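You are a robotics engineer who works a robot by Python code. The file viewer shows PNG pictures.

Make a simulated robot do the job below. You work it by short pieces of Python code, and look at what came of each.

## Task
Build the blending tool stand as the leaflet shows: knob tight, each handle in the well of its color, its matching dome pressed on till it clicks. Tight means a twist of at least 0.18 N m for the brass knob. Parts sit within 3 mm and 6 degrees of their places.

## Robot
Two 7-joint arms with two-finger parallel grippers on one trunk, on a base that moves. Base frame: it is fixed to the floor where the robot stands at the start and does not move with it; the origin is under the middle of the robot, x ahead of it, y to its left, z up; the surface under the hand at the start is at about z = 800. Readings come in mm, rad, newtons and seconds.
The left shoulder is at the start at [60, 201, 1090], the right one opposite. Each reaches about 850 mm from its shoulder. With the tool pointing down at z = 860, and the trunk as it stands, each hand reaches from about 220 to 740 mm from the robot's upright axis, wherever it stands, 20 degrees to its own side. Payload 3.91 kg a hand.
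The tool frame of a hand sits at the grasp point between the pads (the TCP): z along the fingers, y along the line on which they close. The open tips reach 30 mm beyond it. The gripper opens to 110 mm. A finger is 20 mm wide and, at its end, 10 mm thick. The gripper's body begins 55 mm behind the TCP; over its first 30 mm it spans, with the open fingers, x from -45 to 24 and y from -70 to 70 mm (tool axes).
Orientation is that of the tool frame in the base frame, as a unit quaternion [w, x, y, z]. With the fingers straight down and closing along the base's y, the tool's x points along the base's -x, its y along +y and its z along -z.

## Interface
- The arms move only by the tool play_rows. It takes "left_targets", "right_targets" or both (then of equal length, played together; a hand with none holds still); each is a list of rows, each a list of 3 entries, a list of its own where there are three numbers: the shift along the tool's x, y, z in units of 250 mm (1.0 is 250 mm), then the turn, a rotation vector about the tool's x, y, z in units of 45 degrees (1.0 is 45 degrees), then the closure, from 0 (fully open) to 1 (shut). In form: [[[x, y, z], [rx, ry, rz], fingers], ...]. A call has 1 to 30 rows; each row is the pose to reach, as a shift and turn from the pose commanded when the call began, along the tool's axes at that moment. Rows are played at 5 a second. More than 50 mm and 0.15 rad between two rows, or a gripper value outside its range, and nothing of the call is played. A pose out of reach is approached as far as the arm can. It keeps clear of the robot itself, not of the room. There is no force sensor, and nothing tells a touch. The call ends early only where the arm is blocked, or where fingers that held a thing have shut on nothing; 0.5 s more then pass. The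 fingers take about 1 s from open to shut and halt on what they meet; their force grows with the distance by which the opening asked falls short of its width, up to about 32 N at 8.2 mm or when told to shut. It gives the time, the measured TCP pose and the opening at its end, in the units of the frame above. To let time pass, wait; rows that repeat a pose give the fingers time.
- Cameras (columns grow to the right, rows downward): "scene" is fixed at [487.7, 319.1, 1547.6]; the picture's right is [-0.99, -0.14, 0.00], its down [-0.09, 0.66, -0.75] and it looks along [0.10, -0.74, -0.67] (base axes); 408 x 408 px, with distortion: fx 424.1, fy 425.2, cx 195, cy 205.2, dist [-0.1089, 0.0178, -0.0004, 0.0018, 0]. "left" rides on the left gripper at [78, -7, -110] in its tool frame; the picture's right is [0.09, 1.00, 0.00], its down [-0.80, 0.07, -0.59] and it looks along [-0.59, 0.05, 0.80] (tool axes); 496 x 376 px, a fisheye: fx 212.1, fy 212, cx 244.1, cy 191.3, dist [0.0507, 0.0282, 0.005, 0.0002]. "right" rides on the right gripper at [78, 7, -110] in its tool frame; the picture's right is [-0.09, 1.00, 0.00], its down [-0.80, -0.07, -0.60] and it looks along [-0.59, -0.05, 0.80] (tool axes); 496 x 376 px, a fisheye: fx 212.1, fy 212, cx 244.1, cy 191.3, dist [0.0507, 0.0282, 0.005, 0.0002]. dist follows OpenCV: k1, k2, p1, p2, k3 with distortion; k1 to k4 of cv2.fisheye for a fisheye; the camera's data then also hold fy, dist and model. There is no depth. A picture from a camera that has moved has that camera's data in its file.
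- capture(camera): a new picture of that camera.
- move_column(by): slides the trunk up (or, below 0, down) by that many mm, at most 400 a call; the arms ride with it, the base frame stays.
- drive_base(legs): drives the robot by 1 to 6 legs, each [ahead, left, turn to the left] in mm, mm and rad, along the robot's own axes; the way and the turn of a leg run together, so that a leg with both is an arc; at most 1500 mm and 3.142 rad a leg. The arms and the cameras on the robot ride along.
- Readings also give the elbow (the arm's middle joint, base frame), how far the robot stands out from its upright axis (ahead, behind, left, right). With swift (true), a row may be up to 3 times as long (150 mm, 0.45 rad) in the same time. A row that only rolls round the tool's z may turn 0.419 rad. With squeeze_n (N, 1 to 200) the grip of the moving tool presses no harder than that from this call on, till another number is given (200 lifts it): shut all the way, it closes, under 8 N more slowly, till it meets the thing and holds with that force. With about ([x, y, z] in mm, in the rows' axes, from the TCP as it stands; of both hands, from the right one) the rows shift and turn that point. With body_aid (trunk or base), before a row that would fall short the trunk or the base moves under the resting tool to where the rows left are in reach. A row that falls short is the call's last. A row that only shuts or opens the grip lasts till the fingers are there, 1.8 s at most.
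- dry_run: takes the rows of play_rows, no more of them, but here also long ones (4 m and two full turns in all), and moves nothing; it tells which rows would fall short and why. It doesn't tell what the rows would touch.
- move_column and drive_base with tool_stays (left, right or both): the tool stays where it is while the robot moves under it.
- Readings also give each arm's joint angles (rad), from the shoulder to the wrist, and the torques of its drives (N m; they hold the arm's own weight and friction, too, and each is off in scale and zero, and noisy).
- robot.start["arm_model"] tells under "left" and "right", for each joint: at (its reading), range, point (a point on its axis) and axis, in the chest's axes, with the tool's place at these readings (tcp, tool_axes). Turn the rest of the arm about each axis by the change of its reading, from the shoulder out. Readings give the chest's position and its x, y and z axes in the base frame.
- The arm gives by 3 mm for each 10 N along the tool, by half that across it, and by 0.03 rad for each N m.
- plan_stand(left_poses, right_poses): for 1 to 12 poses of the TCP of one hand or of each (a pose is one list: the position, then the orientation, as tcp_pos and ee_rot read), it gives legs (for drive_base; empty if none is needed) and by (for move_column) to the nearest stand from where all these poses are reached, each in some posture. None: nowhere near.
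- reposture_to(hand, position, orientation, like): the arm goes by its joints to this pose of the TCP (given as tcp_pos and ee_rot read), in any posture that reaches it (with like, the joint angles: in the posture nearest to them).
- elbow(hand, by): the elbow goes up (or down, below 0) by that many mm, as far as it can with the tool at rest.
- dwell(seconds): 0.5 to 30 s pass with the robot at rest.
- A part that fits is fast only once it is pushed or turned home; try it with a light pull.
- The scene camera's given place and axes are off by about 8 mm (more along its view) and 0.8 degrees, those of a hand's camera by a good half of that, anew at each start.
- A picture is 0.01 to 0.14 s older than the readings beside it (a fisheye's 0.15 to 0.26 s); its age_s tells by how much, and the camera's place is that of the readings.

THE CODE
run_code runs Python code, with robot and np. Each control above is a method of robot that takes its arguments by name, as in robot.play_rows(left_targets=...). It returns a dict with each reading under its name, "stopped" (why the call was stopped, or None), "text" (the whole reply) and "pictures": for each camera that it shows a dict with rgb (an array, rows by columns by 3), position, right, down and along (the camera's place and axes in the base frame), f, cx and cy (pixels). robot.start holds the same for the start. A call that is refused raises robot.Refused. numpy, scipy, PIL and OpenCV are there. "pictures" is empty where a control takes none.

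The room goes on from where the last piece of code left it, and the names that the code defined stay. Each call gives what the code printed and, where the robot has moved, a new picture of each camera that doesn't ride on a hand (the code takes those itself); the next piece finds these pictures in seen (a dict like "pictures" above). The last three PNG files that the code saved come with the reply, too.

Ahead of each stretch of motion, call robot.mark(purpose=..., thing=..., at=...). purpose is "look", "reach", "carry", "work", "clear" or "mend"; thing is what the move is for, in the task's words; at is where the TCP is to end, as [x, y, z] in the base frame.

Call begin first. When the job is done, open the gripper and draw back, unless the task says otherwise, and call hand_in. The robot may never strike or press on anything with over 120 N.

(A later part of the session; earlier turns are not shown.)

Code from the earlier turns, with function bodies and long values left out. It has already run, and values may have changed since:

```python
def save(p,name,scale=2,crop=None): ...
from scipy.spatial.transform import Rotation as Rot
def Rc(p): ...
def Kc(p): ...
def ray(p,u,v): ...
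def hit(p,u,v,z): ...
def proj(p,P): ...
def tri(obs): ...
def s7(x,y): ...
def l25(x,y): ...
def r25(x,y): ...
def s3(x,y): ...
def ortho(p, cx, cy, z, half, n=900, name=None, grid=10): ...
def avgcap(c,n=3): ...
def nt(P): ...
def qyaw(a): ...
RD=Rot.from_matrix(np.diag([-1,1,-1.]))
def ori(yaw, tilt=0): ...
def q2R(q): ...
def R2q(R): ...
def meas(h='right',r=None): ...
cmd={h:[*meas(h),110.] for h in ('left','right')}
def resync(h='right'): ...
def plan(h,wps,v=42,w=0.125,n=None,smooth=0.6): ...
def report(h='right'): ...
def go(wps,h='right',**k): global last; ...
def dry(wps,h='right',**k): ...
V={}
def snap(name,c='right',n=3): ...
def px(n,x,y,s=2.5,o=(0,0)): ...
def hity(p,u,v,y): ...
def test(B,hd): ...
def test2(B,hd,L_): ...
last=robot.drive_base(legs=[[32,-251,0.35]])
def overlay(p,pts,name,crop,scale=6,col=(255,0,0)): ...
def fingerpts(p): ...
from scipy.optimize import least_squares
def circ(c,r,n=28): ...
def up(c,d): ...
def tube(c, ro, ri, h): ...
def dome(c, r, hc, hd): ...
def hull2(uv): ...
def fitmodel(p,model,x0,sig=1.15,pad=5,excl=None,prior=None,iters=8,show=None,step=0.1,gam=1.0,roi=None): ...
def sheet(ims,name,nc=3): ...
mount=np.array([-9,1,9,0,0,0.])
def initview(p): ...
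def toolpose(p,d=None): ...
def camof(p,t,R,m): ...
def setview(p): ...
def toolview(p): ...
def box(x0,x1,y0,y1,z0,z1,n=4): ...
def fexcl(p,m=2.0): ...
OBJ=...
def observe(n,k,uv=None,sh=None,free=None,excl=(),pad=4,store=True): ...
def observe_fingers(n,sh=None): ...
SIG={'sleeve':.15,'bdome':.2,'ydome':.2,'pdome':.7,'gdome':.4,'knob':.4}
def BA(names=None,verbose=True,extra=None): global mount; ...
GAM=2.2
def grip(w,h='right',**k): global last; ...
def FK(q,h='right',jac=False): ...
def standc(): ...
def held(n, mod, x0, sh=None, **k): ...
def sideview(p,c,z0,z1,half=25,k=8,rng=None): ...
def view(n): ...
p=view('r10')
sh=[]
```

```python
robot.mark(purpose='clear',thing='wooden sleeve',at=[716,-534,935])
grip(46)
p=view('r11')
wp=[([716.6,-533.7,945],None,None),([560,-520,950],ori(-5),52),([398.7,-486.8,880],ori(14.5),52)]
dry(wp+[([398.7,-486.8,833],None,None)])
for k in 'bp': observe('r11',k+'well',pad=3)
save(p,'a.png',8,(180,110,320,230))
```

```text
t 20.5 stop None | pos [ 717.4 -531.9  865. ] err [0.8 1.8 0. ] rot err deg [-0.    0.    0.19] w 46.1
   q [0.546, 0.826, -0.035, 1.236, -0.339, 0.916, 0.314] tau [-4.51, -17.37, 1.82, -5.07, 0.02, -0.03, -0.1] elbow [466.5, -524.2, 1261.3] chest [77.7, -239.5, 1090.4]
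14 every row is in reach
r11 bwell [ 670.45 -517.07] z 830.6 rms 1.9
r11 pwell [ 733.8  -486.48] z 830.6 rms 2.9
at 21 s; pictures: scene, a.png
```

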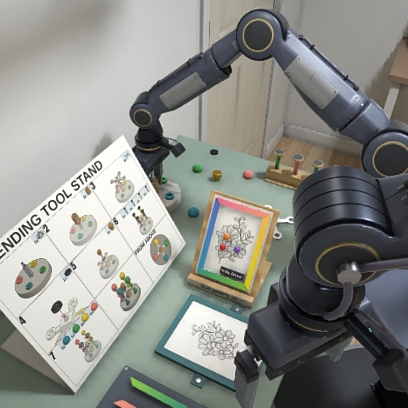

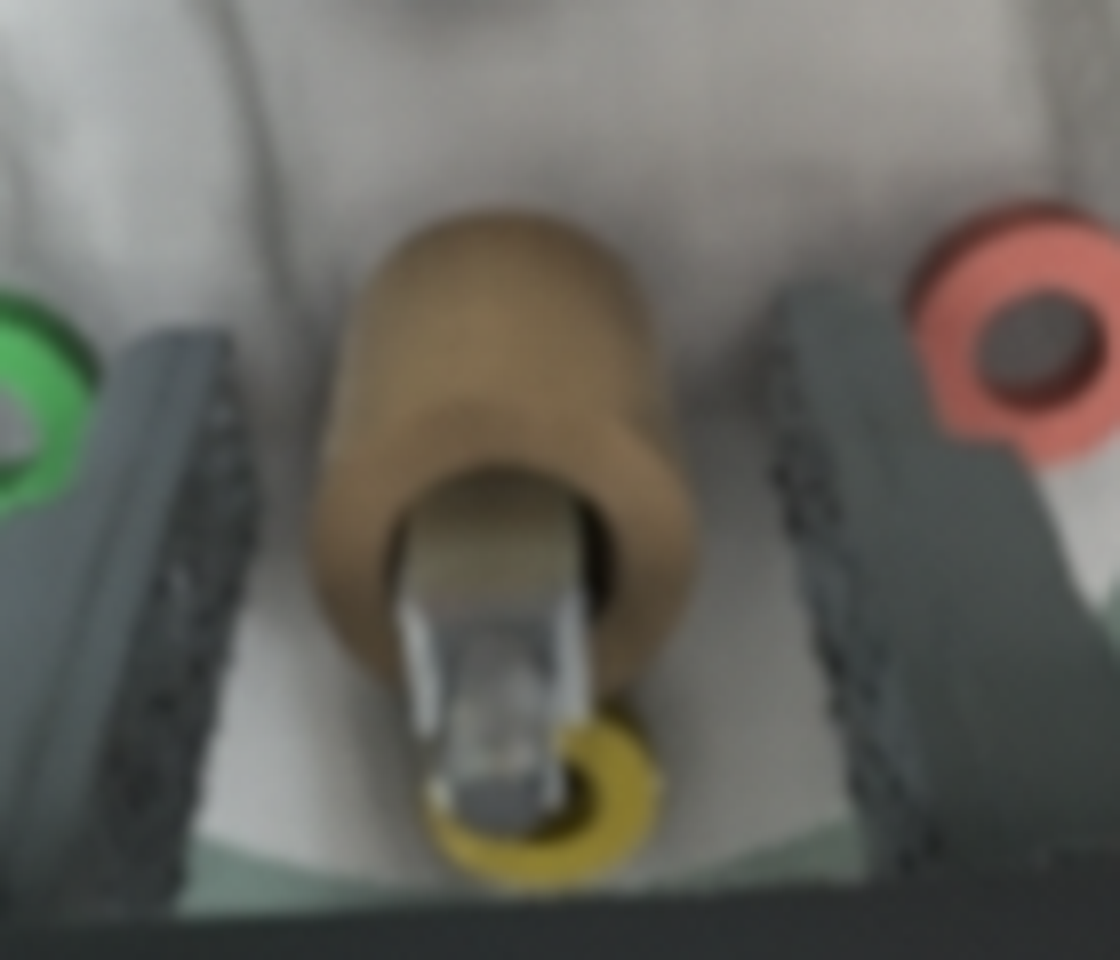

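```python
robot.mark(purpose='reach',thing='white cross',at=[399,-487,834])
go(wp,v=36)
p=view('r12'); save(p,'a.png',2.5); save(p,'b.png',7,(160,50,330,200))
```

```text
t 24.5 stop None | pos [ 398.  -486.7  878.6] err [-0.7  0.1 -1.4] rot err deg [ 0.26 -0.2   0.09] w 52.1
   q [0.541, 0.244, -0.178, 2.482, -0.874, 0.283, 0.213] tau [-1.05, -7.37, 0.85, -1.51, 0.06, -0.07, -0.11] elbow [319.3, -526.3, 1385.2] chest [76.8, -239.5, 1090.3]
at 24 s; pictures: scene, a.png, b.png
```

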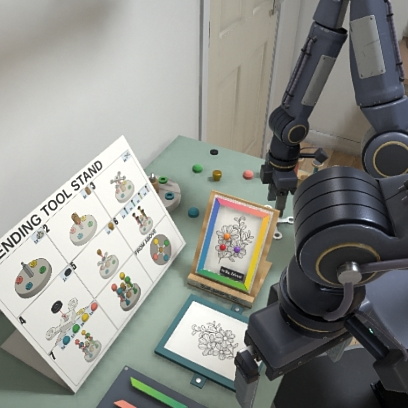

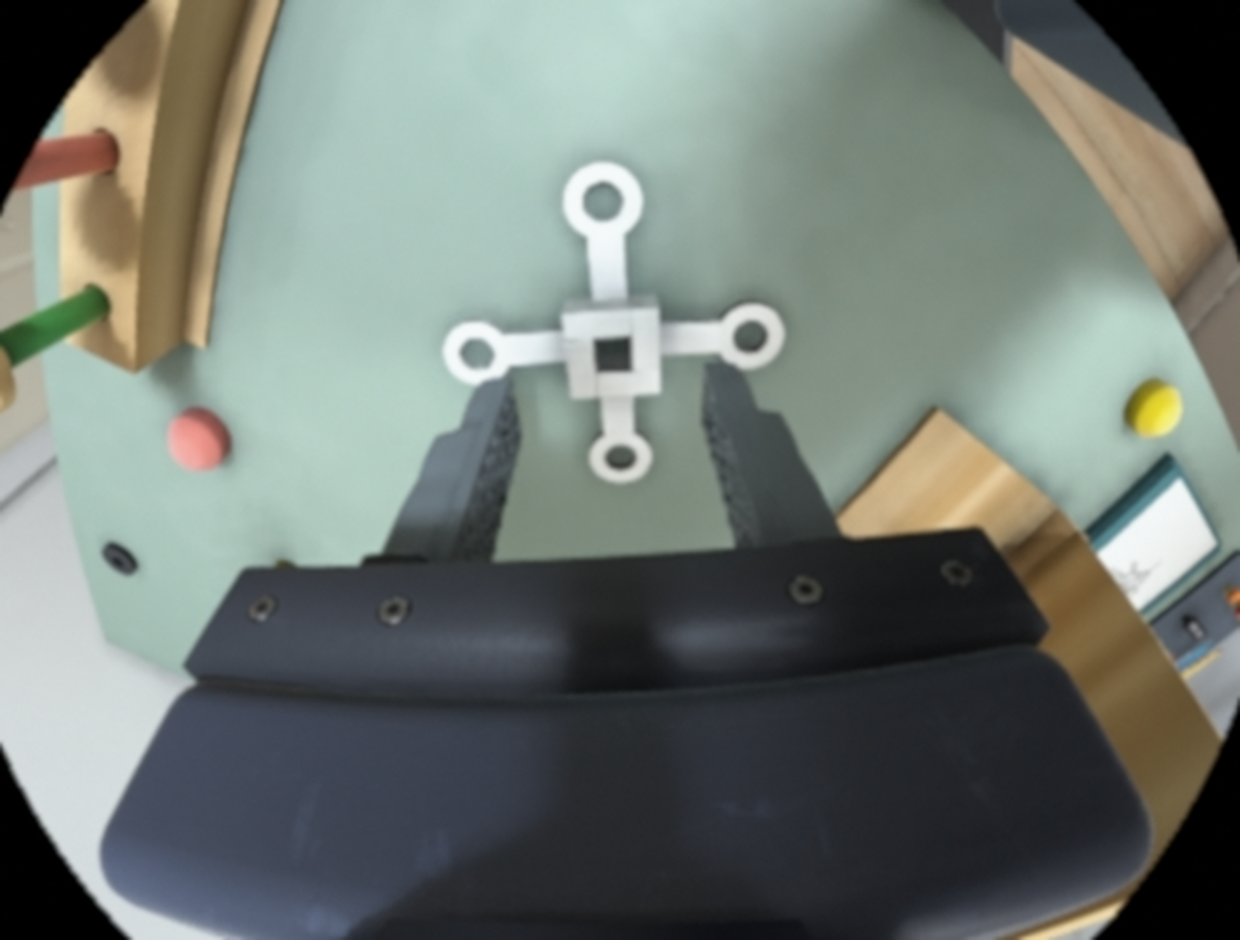

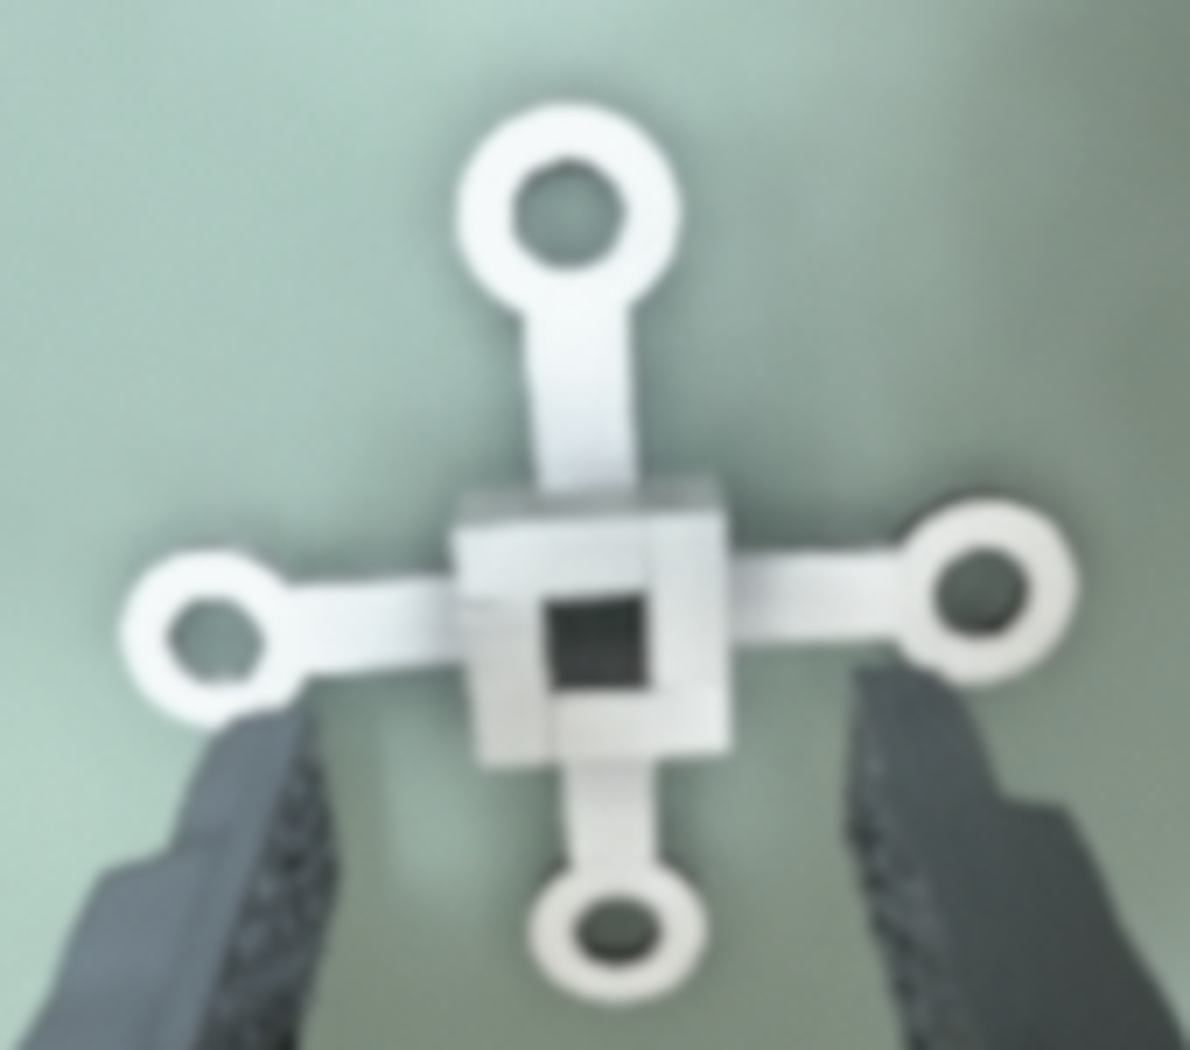

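```python
def rz(a): return Rot.from_euler('z',a,degrees=True)
def ringarm(c,g,ang):  # ang: direction from ring toward hub
    T_=tube(c,*g); R=rz(ang); c=np.array(c,float)
    return [T_[0],[c+R.apply(box(9,24,-6,6,-g[2],0,2))],T_[1],[c+R.apply(box(9,24,-6,6,-.01,0,2))]]+T_[2:]
for k,a in dict(c1=14.5,c2=-75.5,c3=194.5,c4=104.5).items(): OBJ[k][1]=(lambda a:lambda c,g:ringarm(c,g,a))(a); OBJ[k][2]=[12.6,6.75,5]
def obsring(n,k,sh=None,free=False,excl=(),pad=3):
    p=V[n]; c,mod,g=OBJ[k]
    x,e=fitmodel(p,lambda x:mod([x[0],x[1],c[2]],x[2:] if free else g),list(c[:2])+(list(g) if free else []),sig=1,gam=GAM,excl=fexcl(p)+list(excl),show=sh,pad=pad,roi=lambda x:circ([x[0],x[1],c[2]],12.6),prior=[10,10]+[1]*(3*free))
    p['obs'][k]=proj(p,[x[0],x[1],c[2]]); print(n,k,x,'%.1f'%e)
sh=[]
for k in ('c1','c2','c3','c4'):
    obsring('r12',k,sh,True); obsring('r0',k); obsring('r1',k)
observe('r12','ydome',sh=sh,free=[0,1,2]);observe('r12','pdome',sh=sh,free=[0,1,2]);observe('r12','washer',sh=sh)
V['r12']['obs'].pop('ydome');V['r12']['obs'].pop('pdome')
BA(verbose=False)
K=[OBJ[k][0] for k in ('c1','c2','c3','c4')]; CC=np.mean(K,0); a=K[2]-K[0];b=K[1]-K[3]; cy=np.degrees(np.arctan2(a[1]-b[0],a[0]+b[1])); print(CC,cy,np.linalg.norm(a),np.linalg.norm(b),toolpose(p)[0],p['d'],standc())
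def hub(c,yaw,hw,iw,h):
    R=rz(yaw);c=np.array(c,float); return [[c+R.apply(box(-hw,hw,-hw,hw,-h,0,2))],[c+R.apply(box(-hw,hw,-hw,hw,-.01,0,2))],[c+R.apply(box(-iw,iw,-iw,iw,-.01,0,2))]]
def arms(c,yaw): return [[np.array(c)+rz(yaw+a).apply(box(15,36,-6,6,-.01,0,2))] for a in (0,90,180,270)]
print(fitmodel(p,lambda x:arms(CC,cy)+hub([CC[0],x[0],x[1]],x[2],x[3],x[4],x[1]-CC[2]+2),[CC[1],812,cy,16,6.5],sig=1,gam=GAM,show=sh,roi=lambda x:hub([CC[0],x[0],x[1]],x[2],x[3],x[4],10)[0][0]))
sheet(sh,'a.png',4)
print({k:OBJ[k][0] for k in ('washer','knob','sleeve','bdome')})
```

```text
r12 c1 [ 350.74 -496.81   12.39    6.79    1.23] 3.8
r0 c1 [ 350.64 -497.61] 2.7
r1 c1 [ 351.01 -497.88] 3.3
r12 c2 [ 387.4  -435.66   12.64    6.74    4.31] 3.1
r0 c2 [ 387.25 -436.57] 3.2
r1 c2 [ 387.21 -437.16] 4.0
r12 c3 [ 448.48 -472.49   12.63    6.74    5.44] 2.4
r0 c3 [ 448.02 -473.27] 2.6
r1 c3 [ 448.   -473.41] 3.2
r12 c4 [ 411.87 -533.61   12.9     6.56    3.72] 4.0
r0 c4 [ 411.5  -533.89] 2.8
r1 c4 [ 411.97 -534.28] 3.5
r12 ydome [ 366.55 -205.38   16.72    0.89   17.57] z 796.8 rms 8.4
r12 pdome [ 469.65 -668.73   17.75    0.44   18.15] z 796.8 rms 13.5
r12 washer [ 575.99 -771.56] z 804.5 rms 2.2
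cost 89.98238252981632 dof 190 mount [-8.03 -0.97  6.71 -0.15  0.03 -0.6 ] +- [0.49 0.42 0.71 0.13 0.14 0.11] wo,pre [ 0.34 -0.08 -0.51  0.05]
[ 399.31 -485.3   802.24] 14.132917651779067 99.91205786991159 100.21699040003999 [ 398.28 -486.92  878.18] [ 0.24 -0.41 -0.39 -0.06 -0.02  0.26] (array([ 717.37, -533.16,  830.74]), np.float64(-19.53780169170044), np.float64(49.88939774488022))
(array([-485.24,  812.84,   14.26,   15.93,    6.61]), np.float64(6.88647489570571))
{'washer': array([ 579.27, -773.33,  803.49]), 'knob': array([ 557.35, -641.16,  823.57]), 'sleeve': array([ 566.95, -558.81,  833.72]), 'bdome': array([ 603.01, -488.42,  797.01])}
at 24 s; pictures: a.png
```

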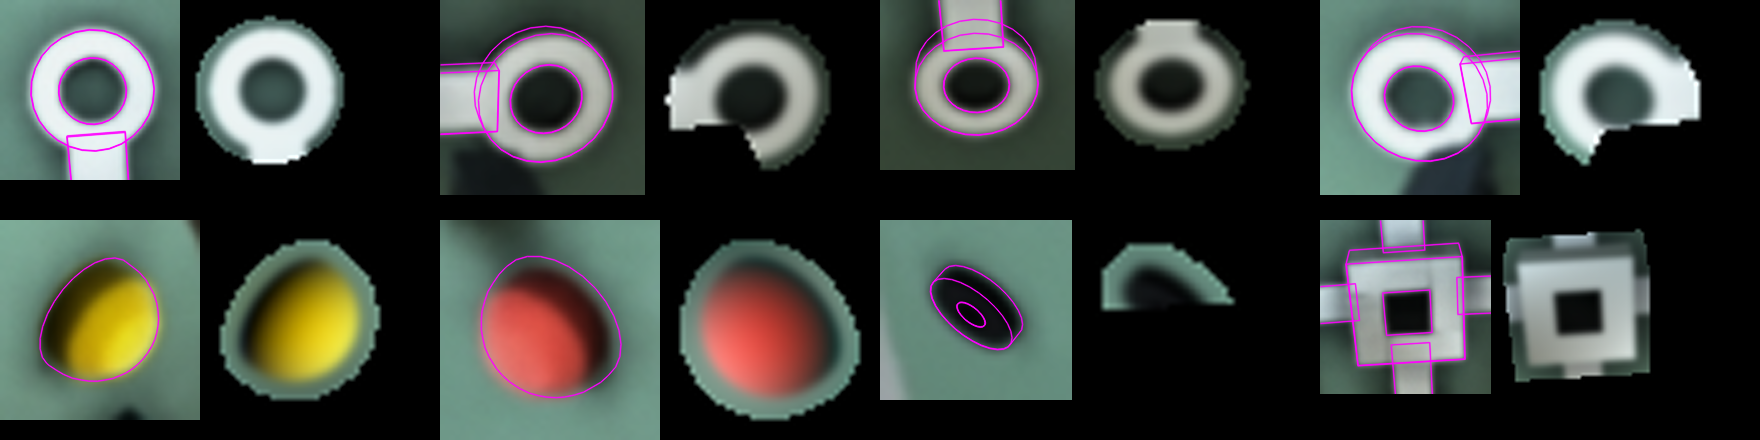

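```python
V['r12']['obs'].pop('washer')
go([([400.1,-485.4,835],ori(13.9),46)],v=22)
grip(0,squeeze_n=25)
p=view('r13'); save(p,'a.png',5,(130,40,360,230))
def crossfit(n,R=RD,x0=(0,0,-31,0,0,0),sh=None,which=(0,90,180,270)):
    # pose of held cross in the hand frame (x ahead, y left, z up)
    q=dict(V[n]); q.update(camof(q,np.zeros(3),R,mount)); O=[]
    for a in which:
        c=np.array(x0[:3])+rz(a+x0[5]).apply([50,0,0])
        x,e=fitmodel(q,lambda x:ringarm([x[0],x[1],c[2]],[12.6,6.75,5],a+x0[5]+180),c[:2],sig=1,gam=GAM,excl=fexcl(V[n],1),show=sh,pad=2,roi=lambda x:circ([x[0],x[1],c[2]],12.6))
        O.append(proj(q,[x[0],x[1],c[2]]))
    Pm=np.array([rz(a).apply([50,0,0]) for a in which])
    s=least_squares(lambda x:np.r_[(proj(q,x[:3]+Rot.from_rotvec(np.radians(x[3:])).apply(Pm))-O).ravel()/.15,x[3:5]/1.],x0); return s.x,s.fun
sh=[];print(crossfit('r13',sh=sh));sheet(sh,'b.png',4)
```

```text
t 25.7 stop None | pos [ 399.6 -484.5  835. ] err [-0.5  0.9  0. ] rot err deg [-0.14  0.21  0.46] w 46.0
   q [0.227, 0.525, -0.585, 2.459, -1.358, -0.016, 0.747] tau [-2.19, -6.67, -0.3, -0.7, 0.09, 0.23, -0.07] elbow [401.4, -483.4, 1351.2] chest [77.3, -239.8, 1091.2]
t 26.9 stop None | pos [ 400.9 -484.8  835.4] err [0.8 0.6 0.4] rot err deg [0.09 0.24 0.24] w 31.4
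   q [0.241, 0.518, -0.565, 2.459, -1.356, -0.007, 0.747] tau [-2.02, -7.49, 0.09, -0.27, -0.04, -0.24, -0.12] elbow [401.6, -483.6, 1353.7] chest [77.2, -240.1, 1091.1]
(array([  0.48,  -0.05, -31.47,   0.  ,   0.25,  -0.13]), array([ 0.48, -0.12, -0.51,  0.47,  0.04, -0.48,  0.01,  0.16,  0.  ,
        0.25]))
at 27 s; pictures: scene, a.png, b.png
```

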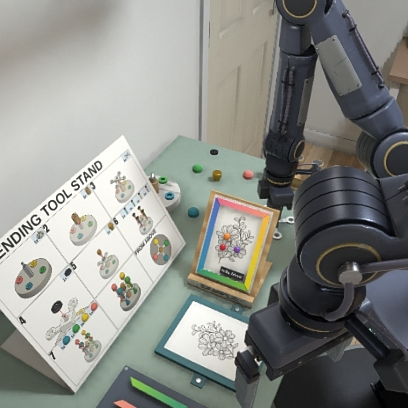

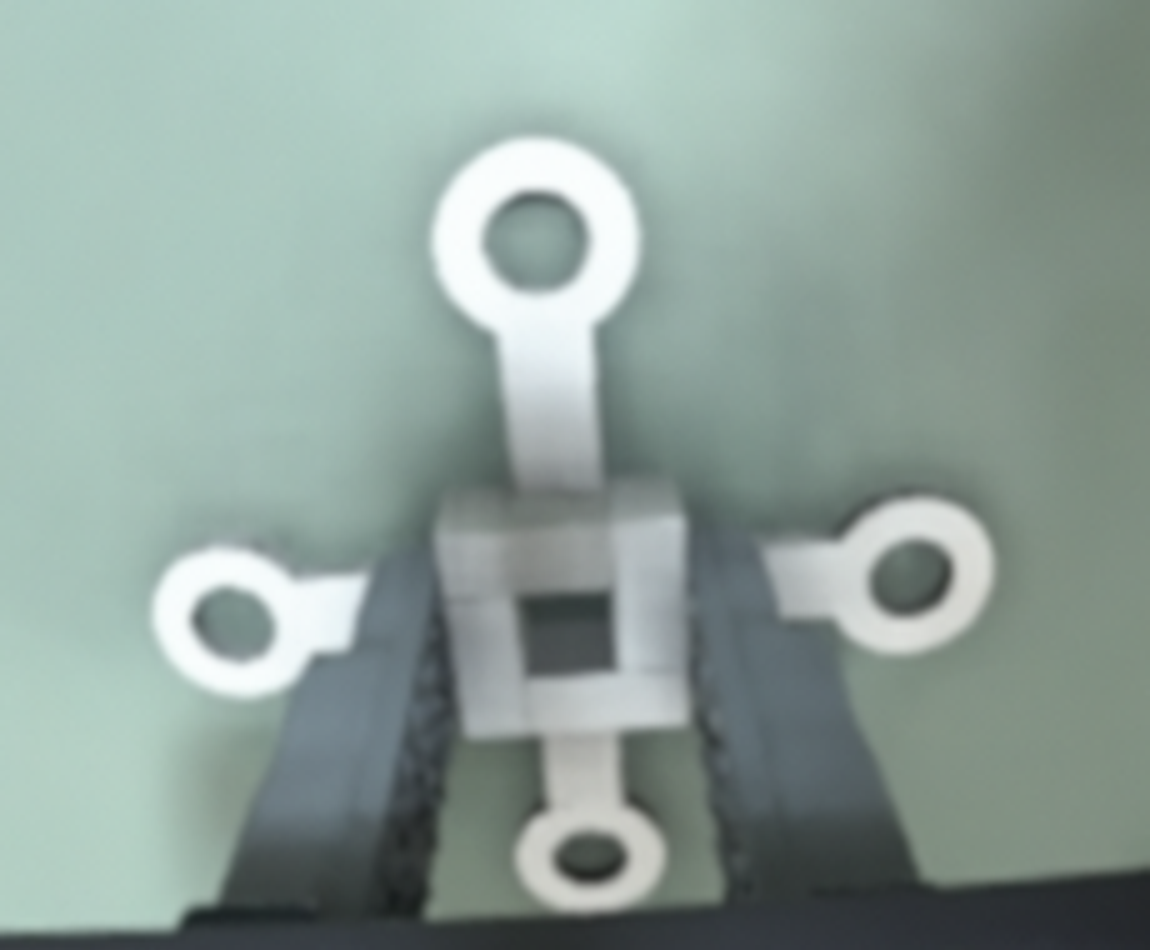

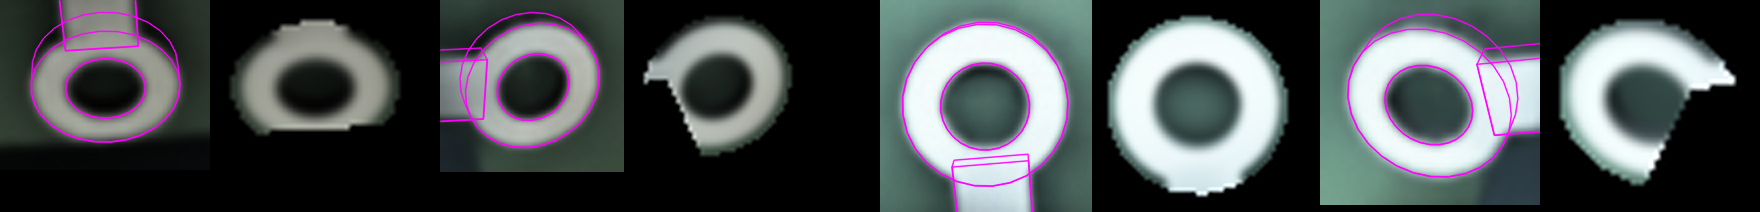

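```python
robot.mark(purpose='carry',thing='white cross',at=[717,-533,896])
go([([410,-487,900],None,None),([600,-516,958],ori(-15),None),([716.6,-534,958],ori(-19.55),None),([716.6,-534,931],None,None)],v=36,smooth=.4)
p=view('r14'); save(p,'a.png',5,(130,20,360,230)); print(crossfit('r14',x0=(.5,0,-31.5,0,0,0)))
```

```text
t 30.8 stop None | pos [ 717.  -532.2  931.9] err [0.4 1.8 0.9] rot err deg [ 0.  -0.   0.1] w 31.1
   q [0.56, 0.709, 0.056, 1.234, -0.393, 1.052, 0.337] tau [-4.63, -16.58, 2.01, -5.62, -0.04, 0.05, -0.07] elbow [441.9, -530.5, 1292.4] chest [76.9, -239.6, 1090.0]
(array([  0.55,   0.01, -31.74,   0.08,   0.32,  -0.13]), array([-0.07, -0.01, -0.12,  0.12, -0.01, -0.26,  0.2 ,  0.17,  0.08,
        0.32]))
at 31 s; pictures: scene, a.png
```

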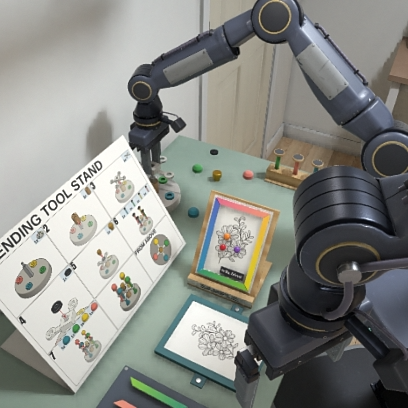

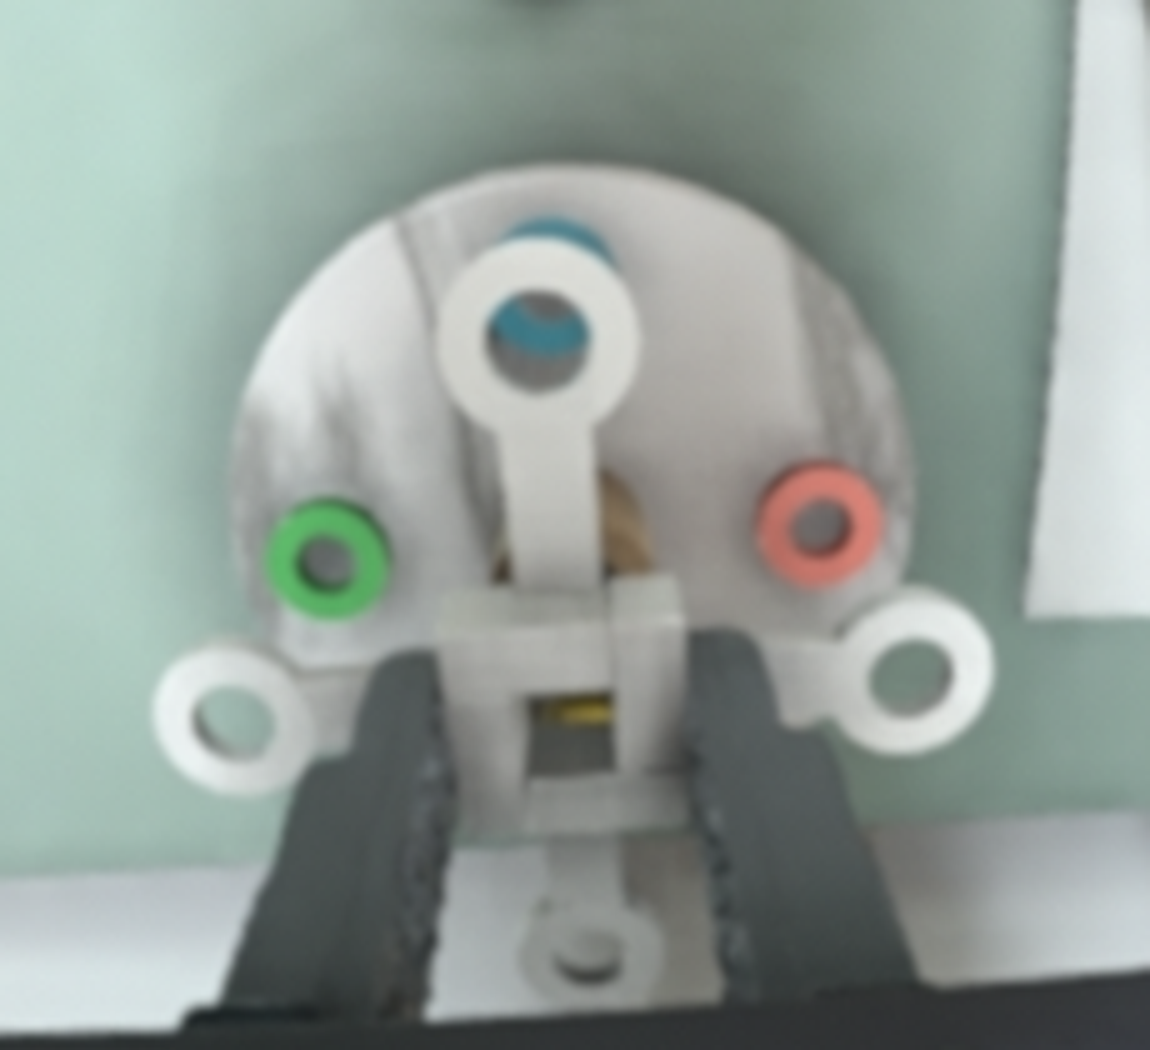

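```python
def locate(n,ks):
    p=V[n]; P=np.array([OBJ[k][0] for k in ks]); O=np.array([p['obs'][k] for k in ks]); sg=np.array([SIG.get(k,.2) for k in ks])[:,None]
    def f(d):
        q=dict(p); q.update(camof(p,*toolpose(p,d),mount)); return np.r_[((proj(q,P)-O)/sg).ravel(),d[:3]/.7,d[3:]/.17]
    s=least_squares(f,np.zeros(6)); p['d']=s.x; setview(p); t,R=toolpose(p)
    print(n,'tool',t,'minus cmd',t-p['cmd'][0],'rot-cmd',np.degrees((R*p['cmd'][1].inv()).as_rotvec()),'cost %.1f'%(2*s.cost)); return t,R
for k in 'gbpy': OBJ[k+'well'][2]=[12.5,6.75,8]
for k in 'gp': observe('r14',k+'well',pad=3)
observe('r14','knob',free=[0,1])
t,R=locate('r14',['gwell','pwell','knob']); C,YAW,_=standc()
print(t+(R*RD.inv()).apply([.55,0,-36.7]),C)
```

```text
r14 gwell [ 701.15 -580.24] z 830.8 rms 6.2
r14 pwell [ 734.69 -485.38] z 830.7 rms 3.7
r14 knob [ 557.1  -641.72   12.79   14.16] z 823.6 rms 8.8
r14 tool [ 716.3  -533.26  930.28] minus cmd [-0.3   0.74 -0.72] rot-cmd [-0.05 -0.    0.06] cost 4.2
[ 716.81 -533.47  893.58] [ 717.37 -533.16  830.74]
at 31 s; pictures: none, as the robot has not moved
```

```python
go([([717.0,-533.9,916],None,None),([717.0,-533.9,904],None,None)],v=6,smooth=.2)
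p=view('r15'); save(p,'a.png',5,(130,20,360,230)); print(crossfit('r15',x0=(.5,0,-31.5,0,0,0))[0])
```

```text
t 32.6 stop None | pos [ 716.4 -532.4  904.3] err [-0.6  1.5  0.3] rot err deg [-0.25 -0.07  0.1 ] w 31.1
   q [0.571, 0.754, 0.045, 1.236, -0.396, 1.0, 0.339] tau [-5.03, -16.16, 1.85, -5.29, -0.08, -0.02, -0.05] elbow [450.0, -531.1, 1279.1] chest [77.0, -239.6, 1090.0]
[  0.59  -0.   -31.78  -0.     0.25  -0.17]
at 33 s; pictures: scene, a.png
```

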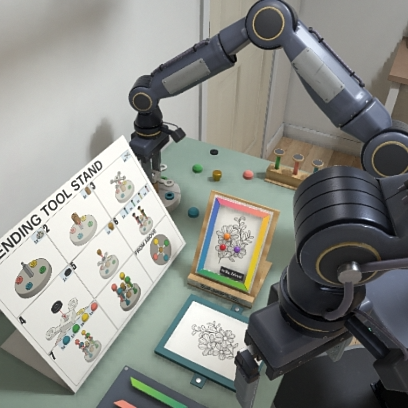

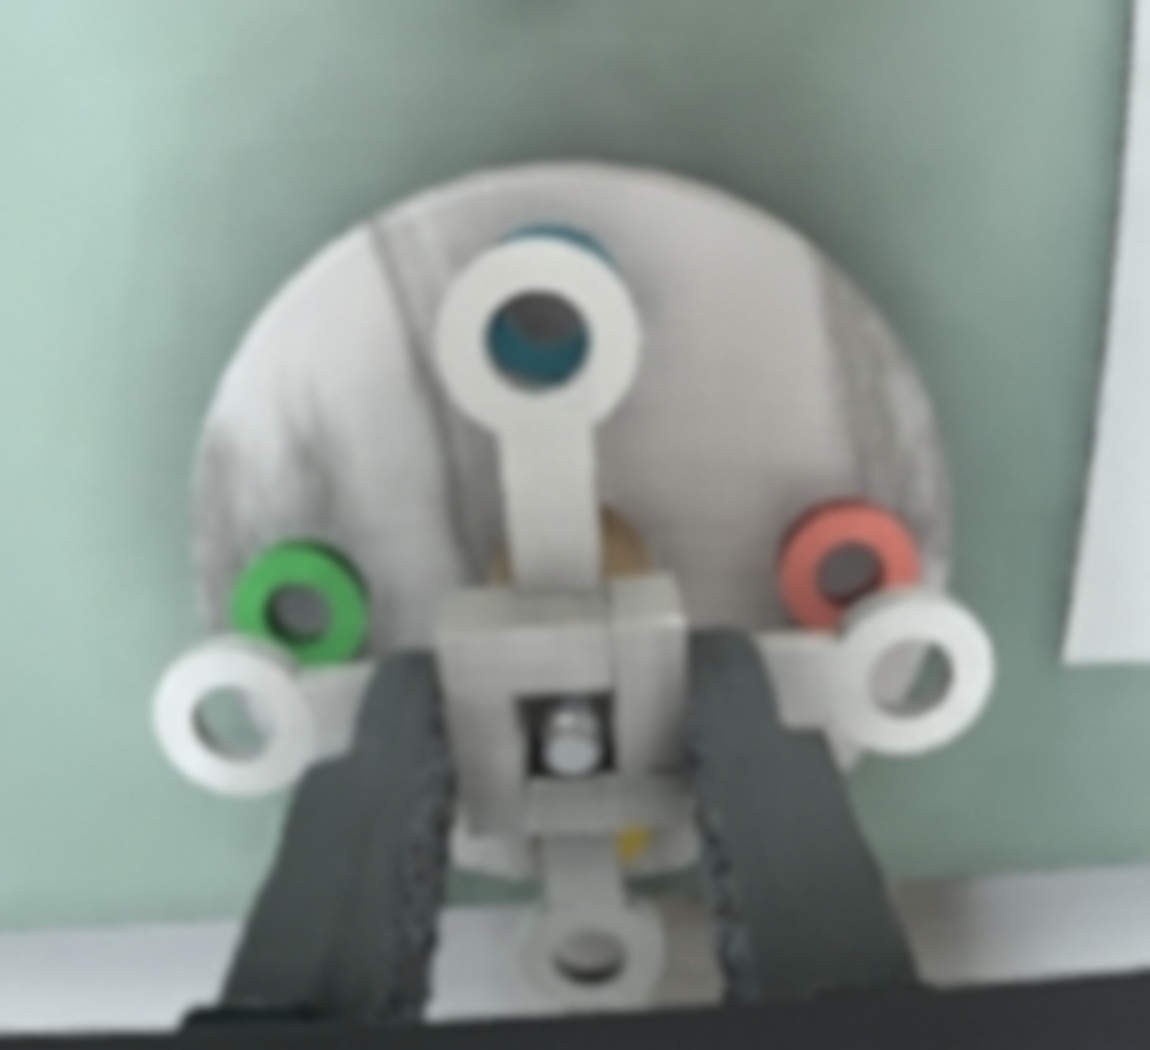

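```python
go([([717.0,-533.9,894.5],None,None)],v=6)
print(crossfit('r15',x0=(.5,0,-31.5,0,0,0))[0])
robot.mark(purpose='clear',thing='white cross',at=[717,-534,945])
grip(44)
p=view('r16'); save(p,'a.png',6,(130,30,360,230)); print(crossfit('r16',x0=(.5,0,-31,0,0,0))[0])
```

```text
t 33.6 stop None | pos [ 717.3 -533.   897.6] err [0.3 0.9 3.1] rot err deg [0.13 0.09 0.1 ] w 31.1
   q [0.574, 0.768, 0.044, 1.236, -0.396, 0.986, 0.337] tau [-3.67, -14.08, 1.52, -4.91, -0.05, -0.11, -0.11] elbow [454.2, -529.2, 1272.1] chest [76.6, -239.5, 1090.1]
[  0.59  -0.   -31.78  -0.     0.25  -0.17]
t 34.6 stop None | pos [ 717.5 -532.7  897.4] err [0.5 1.2 2.9] rot err deg [-0.11  0.02 -0.01] w 44.2
   q [0.572, 0.77, 0.044, 1.234, -0.396, 0.986, 0.339] tau [-4.02, -14.84, 1.96, -4.23, 0.12, 0.0, -0.11] elbow [454.2, -529.2, 1272.1] chest [76.6, -239.5, 1090.0]
[  0.59  -0.27 -31.73  -0.17   0.1   -0.22]
at 35 s; pictures: scene, a.png
```

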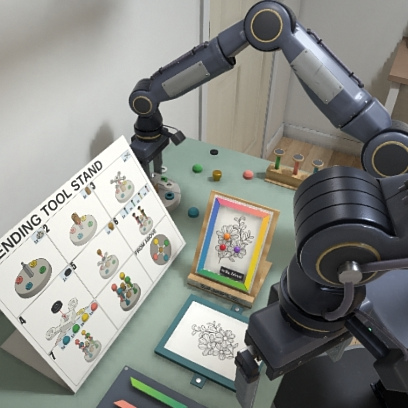

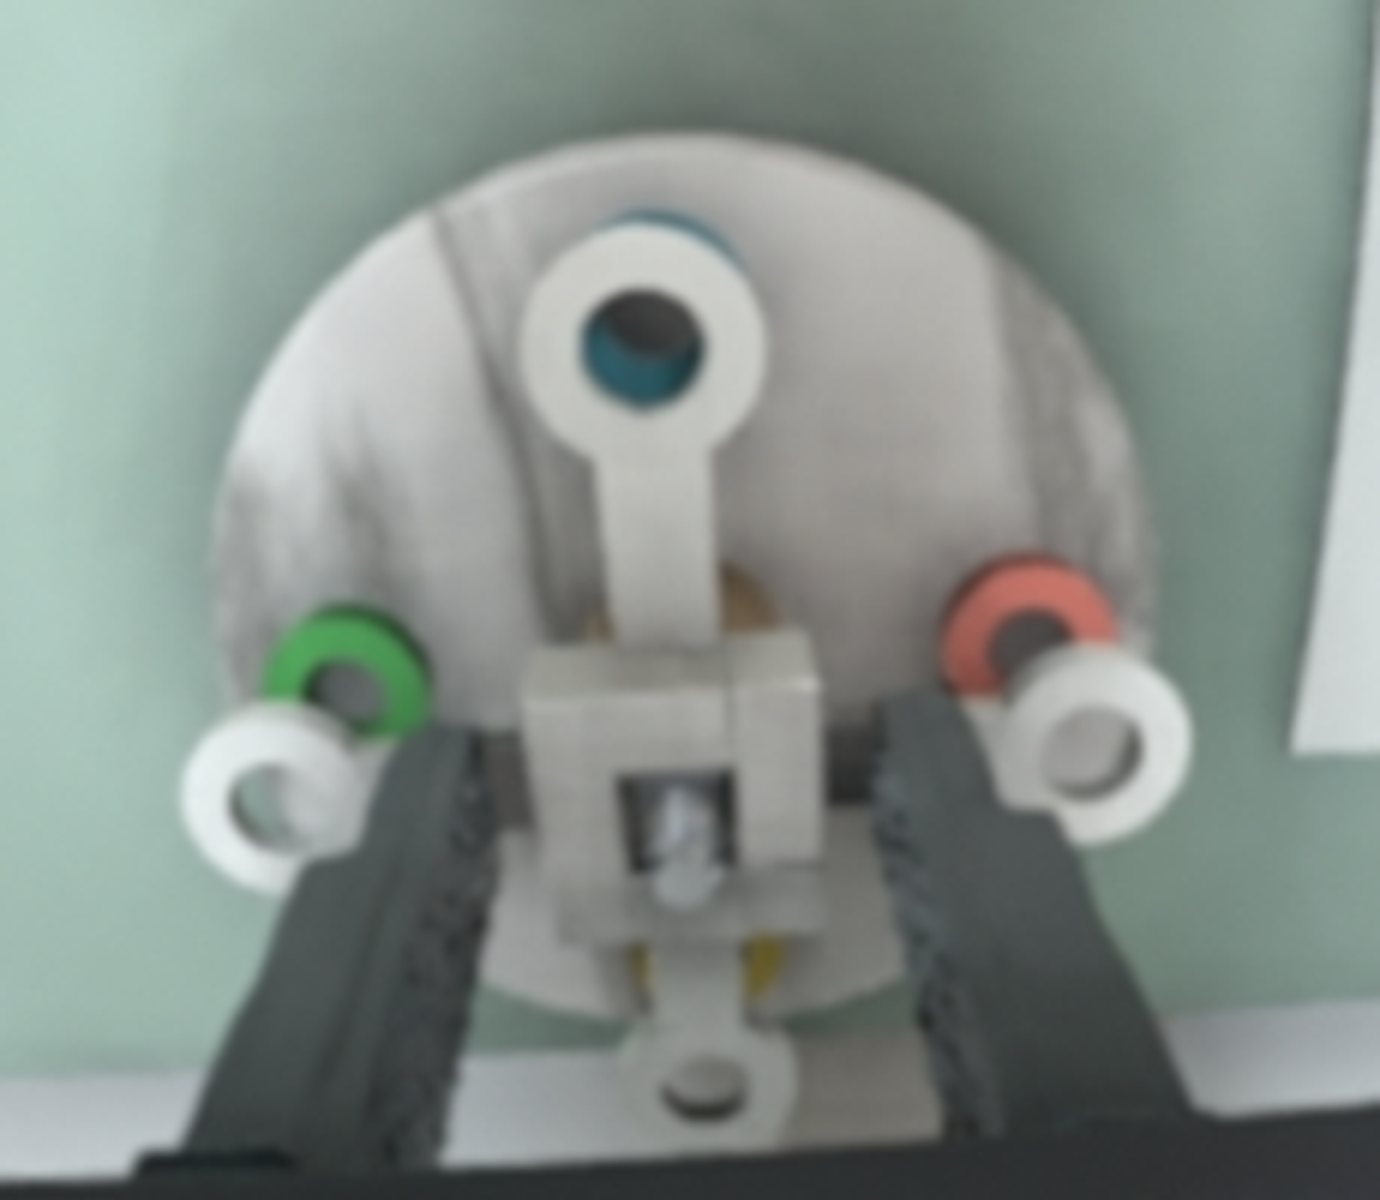

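```python
import inspect,types
# shift the frame so that the real finger ends are at 30 mm
BA=types.FunctionType(BA.__code__,globals(),'BA',BA.__defaults__)
m_old=mount.copy(); m_new=mount-[0,0,1.9,0,0,0]
for n in V:
    if n[0]=='r' and V[n].get('fobs'):
        for s,o in V[n]['fobs'].items():
            y=s*(V[n]['w']/2+.3); P=[[-10,y,30],[10,y,30]]
            qa=dict(V[n]);qa.update(camof(qa,np.zeros(3),Rot.identity(),m_old)); qb=dict(V[n]);qb.update(camof(qb,np.zeros(3),Rot.identity(),m_new))
            V[n]['fobs'][s]=o+proj(qb,P)-proj(qa,P)
BA(verbose=False); C,YAW,_=standc(); print(C,YAW,{k:OBJ[k][0] for k in ('washer','knob','sleeve','c1')})
def onaxis(o,c):
    p,u,v=o; d=ray(p,u,v); s=(np.array(c[:2])-p['position'][:2])@d[:2]/(d[:2]@d[:2]); return p['position']+s*d
print('stud top',onaxis(px('r9',567,665,5,(130,40)),C),onaxis(px('r11',500,803,8,(180,110)),C),onaxis(px('r16',688,882,6,(130,30)),C))
robot.mark(purpose='reach',thing='black washer',at=[579,-773,831])
W0=OBJ['washer'][0]
go([([717,-534,950],None,None),([650,-660,945],ori(-28),None),([W0[0],W0[1]-.7,868],ori(-35),None)],v=36,smooth=.45)
p=view('r17'); save(p,'a.png',2.5)
```

```text
cost 85.8926173915133 dof 194 mount [-7.97 -0.81  4.91 -0.1  -0.01 -0.56] +- [0.49 0.42 0.72 0.13 0.14 0.11] wo,pre [ 0.32 -0.41 -0.15  0.06]
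[ 717.38 -533.12  832.85] -19.567371420748472 {'washer': array([ 579.34, -771.84,  806.85]), 'knob': array([ 557.43, -640.81,  826.12]), 'sleeve': array([ 567.09, -558.78,  835.72]), 'c1': array([ 350.66, -497.35,  803.73])}
stud top [ 717.48 -532.88  889.98] [ 717.52 -532.81  889.18] [ 717.47 -532.9   891.49]
t 37.4 stop None | pos [ 579.  -771.8  869. ] err [-0.34  0.74  1.  ] rot err deg [-0.11  0.03  0.34] w 44.4
   q [1.101, 0.681, 0.014, 1.271, -0.218, 0.887, -0.024] tau [-2.2, -17.7, 0.91, -5.04, -0.09, -0.02, -0.07] elbow [382.5, -624.9, 1272.4] chest [76.1, -240.1, 1089.7]
at 37 s; pictures: scene, a.png
```

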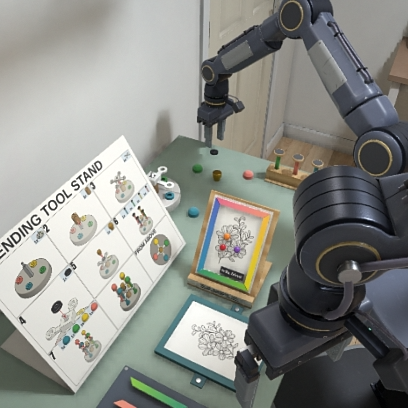

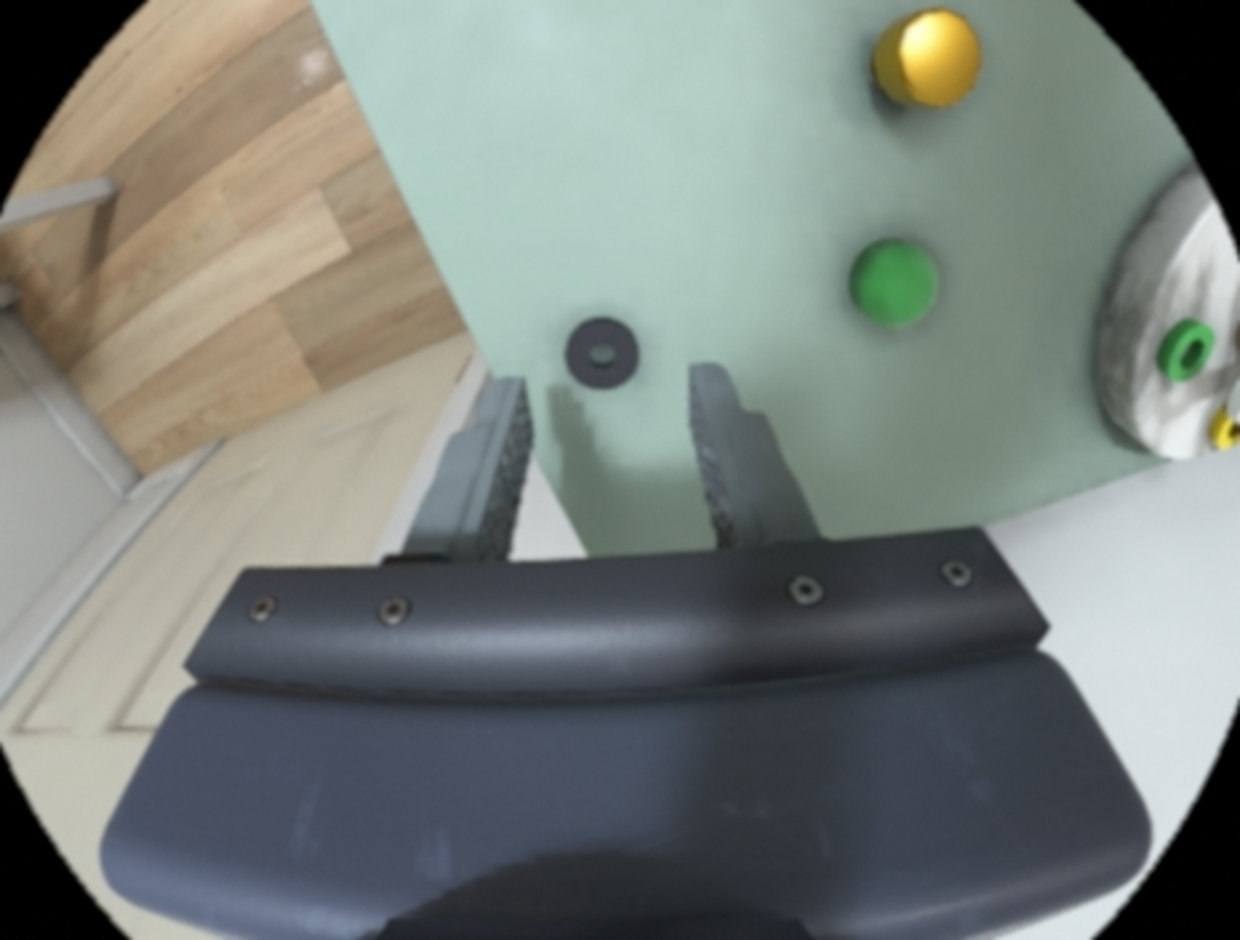

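```python
sh=[]
observe('r17','washer',sh=sh,free=[0,1,2]);observe('r17','knob',(940,58),sh,[0,1]);observe('r17','gwell',sh=sh,pad=3);observe('r17','gdome',sh=sh,free=[0,1,2])
BA(verbose=False); C,YAW,_=standc(); print(C,YAW,{k:OBJ[k][0] for k in ('washer','knob','sleeve','c1','gdome')}); print(toolpose(p)[0],cmd['right'][0])
sheet(sh,'a.png',4)
kn=OBJ['knob'][0]
sheet([sideview(V[n],kn,785,850,25,8,(0,255)) for n in ('r7','r8','r14')]+[sideview(V['s0'],hit(*s7(540,298),826),785,850,25,8,(0,255))],'b.png',4)
```

```text
r17 washer [ 578.6  -772.12   13.32    8.73    1.29] z 806.9 rms 6.8
r17 knob [ 556.72 -642.71   11.49   15.82] z 826.1 rms 11.5
r17 gwell [ 700.23 -580.37] z 832.9 rms 10.9
r17 gdome [ 617.83 -678.34   15.67    4.27   12.48] z 799.0 rms 2.9
cost 91.90470489135483 dof 202 mount [-7.84 -0.96  4.8  -0.16 -0.04 -0.56] +- [0.48 0.37 0.7  0.11 0.13 0.09] wo,pre [ 0.36 -0.55 -0.21  0.05]
[ 717.29 -533.04  833.19] -19.568294676861626 {'washer': array([ 579.25, -772.16,  806.23]), 'knob': array([ 557.4 , -641.29,  825.2 ]), 'sleeve': array([ 567.04, -558.8 ,  835.49]), 'c1': array([ 350.51, -497.21,  803.73]), 'gdome': array([ 618.7 , -678.15,  799.12])}
[ 578.54 -772.02  868.83] [ 579.34 -772.54  868.  ]
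at 37 s; pictures: a.png, b.png
```

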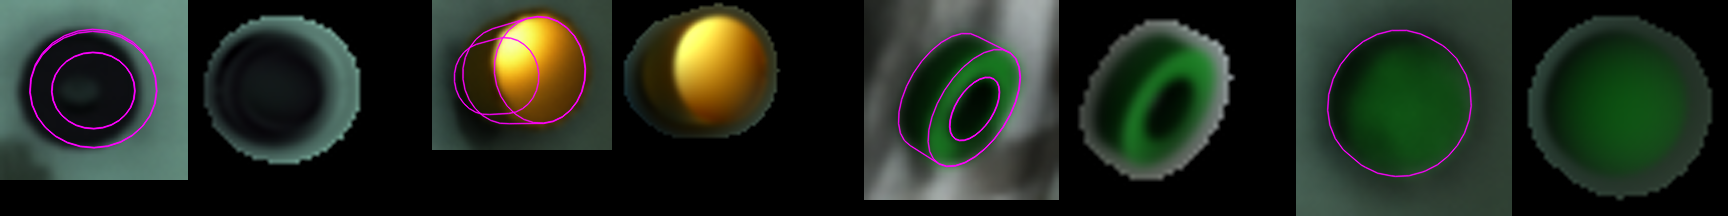

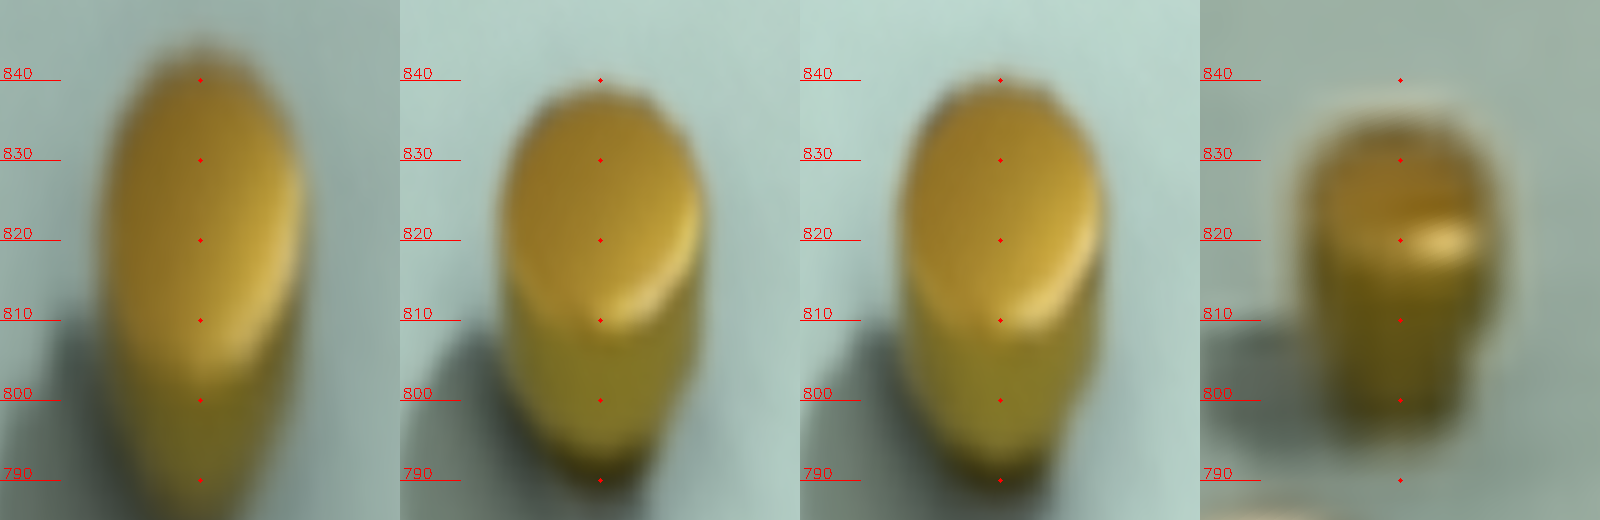

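```python
sh=[]
observe('r17','washer',(602,356),sh=sh);observe('r17','washer',(602,356),sh=sh,free=[0,1,2])
V['r17']['obs'].pop('knob')
BA(verbose=False); C,YAW,_=standc(); print(C,YAW,{k:OBJ[k][0] for k in ('washer','knob','sleeve','c1','gdome')}); print(toolpose(p)[0],cmd['right'][0],p['d'])
sheet(sh,'a.png',4)
```

```text
r17 washer [ 578.1  -774.97] z 806.2 rms 3.7
r17 washer [ 578.02 -774.89   12.9     4.35    4.82] z 806.2 rms 3.6
cost 99.12072455214238 dof 200 mount [-7.87 -0.65  4.73 -0.07 -0.01 -0.51] +- [0.49 0.39 0.7  0.12 0.14 0.1 ] wo,pre [ 0.38 -0.33  0.06  0.05]
[ 717.35 -533.27  832.92] -19.581532919824838 {'washer': array([ 578.93, -774.39,  805.11]), 'knob': array([ 557.05, -641.42,  825.5 ]), 'sleeve': array([ 566.85, -558.92,  835.49]), 'c1': array([ 350.42, -497.07,  803.99]), 'gdome': array([ 618.67, -678.27,  799.21])}
[ 579.18 -771.59  867.96] [ 579.34 -772.54  868.  ] [ 0.99  0.74 -0.48 -0.03 -0.02 -0.01]
at 37 s; pictures: a.png
```

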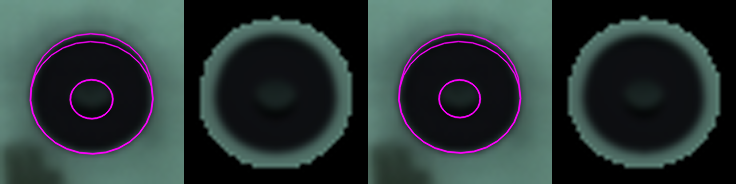

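```python
go([([579.1,-775.3,830.8],None,38)],v=18)
grip(0,squeeze_n=18)
p=view('r18'); sh=[]
print(held('r18',lambda x:tube([x[0],x[1],x[2]],13,x[3],5),[0,0,-26,4.5],sh,pad=2))
save(p,'a.png',8,(180,110,310,210));sheet(sh,'b.png')
```

```text
t 38.7 stop None | pos [ 578.9 -774.1  830.7] err [-0.2  1.2 -0.1] rot err deg [-0.04  0.25  0.34] w 38.2
   q [1.11, 0.763, 0.005, 1.243, -0.218, 0.833, -0.028] tau [-2.34, -17.61, 0.99, -5.24, 0.0, 0.03, -0.08] elbow [392.9, -637.3, 1248.9] chest [76.1, -240.2, 1089.7]
t 40.1 stop None | pos [ 579.6 -774.5  832. ] err [0.5 0.8 1.2] rot err deg [0.14 0.07 0.34] w 24.9
   q [1.115, 0.761, 0.01, 1.243, -0.213, 0.834, -0.035] tau [-1.8, -16.95, 1.25, -5.12, 0.03, 0.11, -0.12] elbow [392.6, -638.5, 1248.0] chest [76.1, -240.2, 1089.7]
(array([  0.23,  -0.06, -26.96,   4.4 ]), np.float64(3.586916903517579))
at 40 s; pictures: scene, a.png, b.png
```

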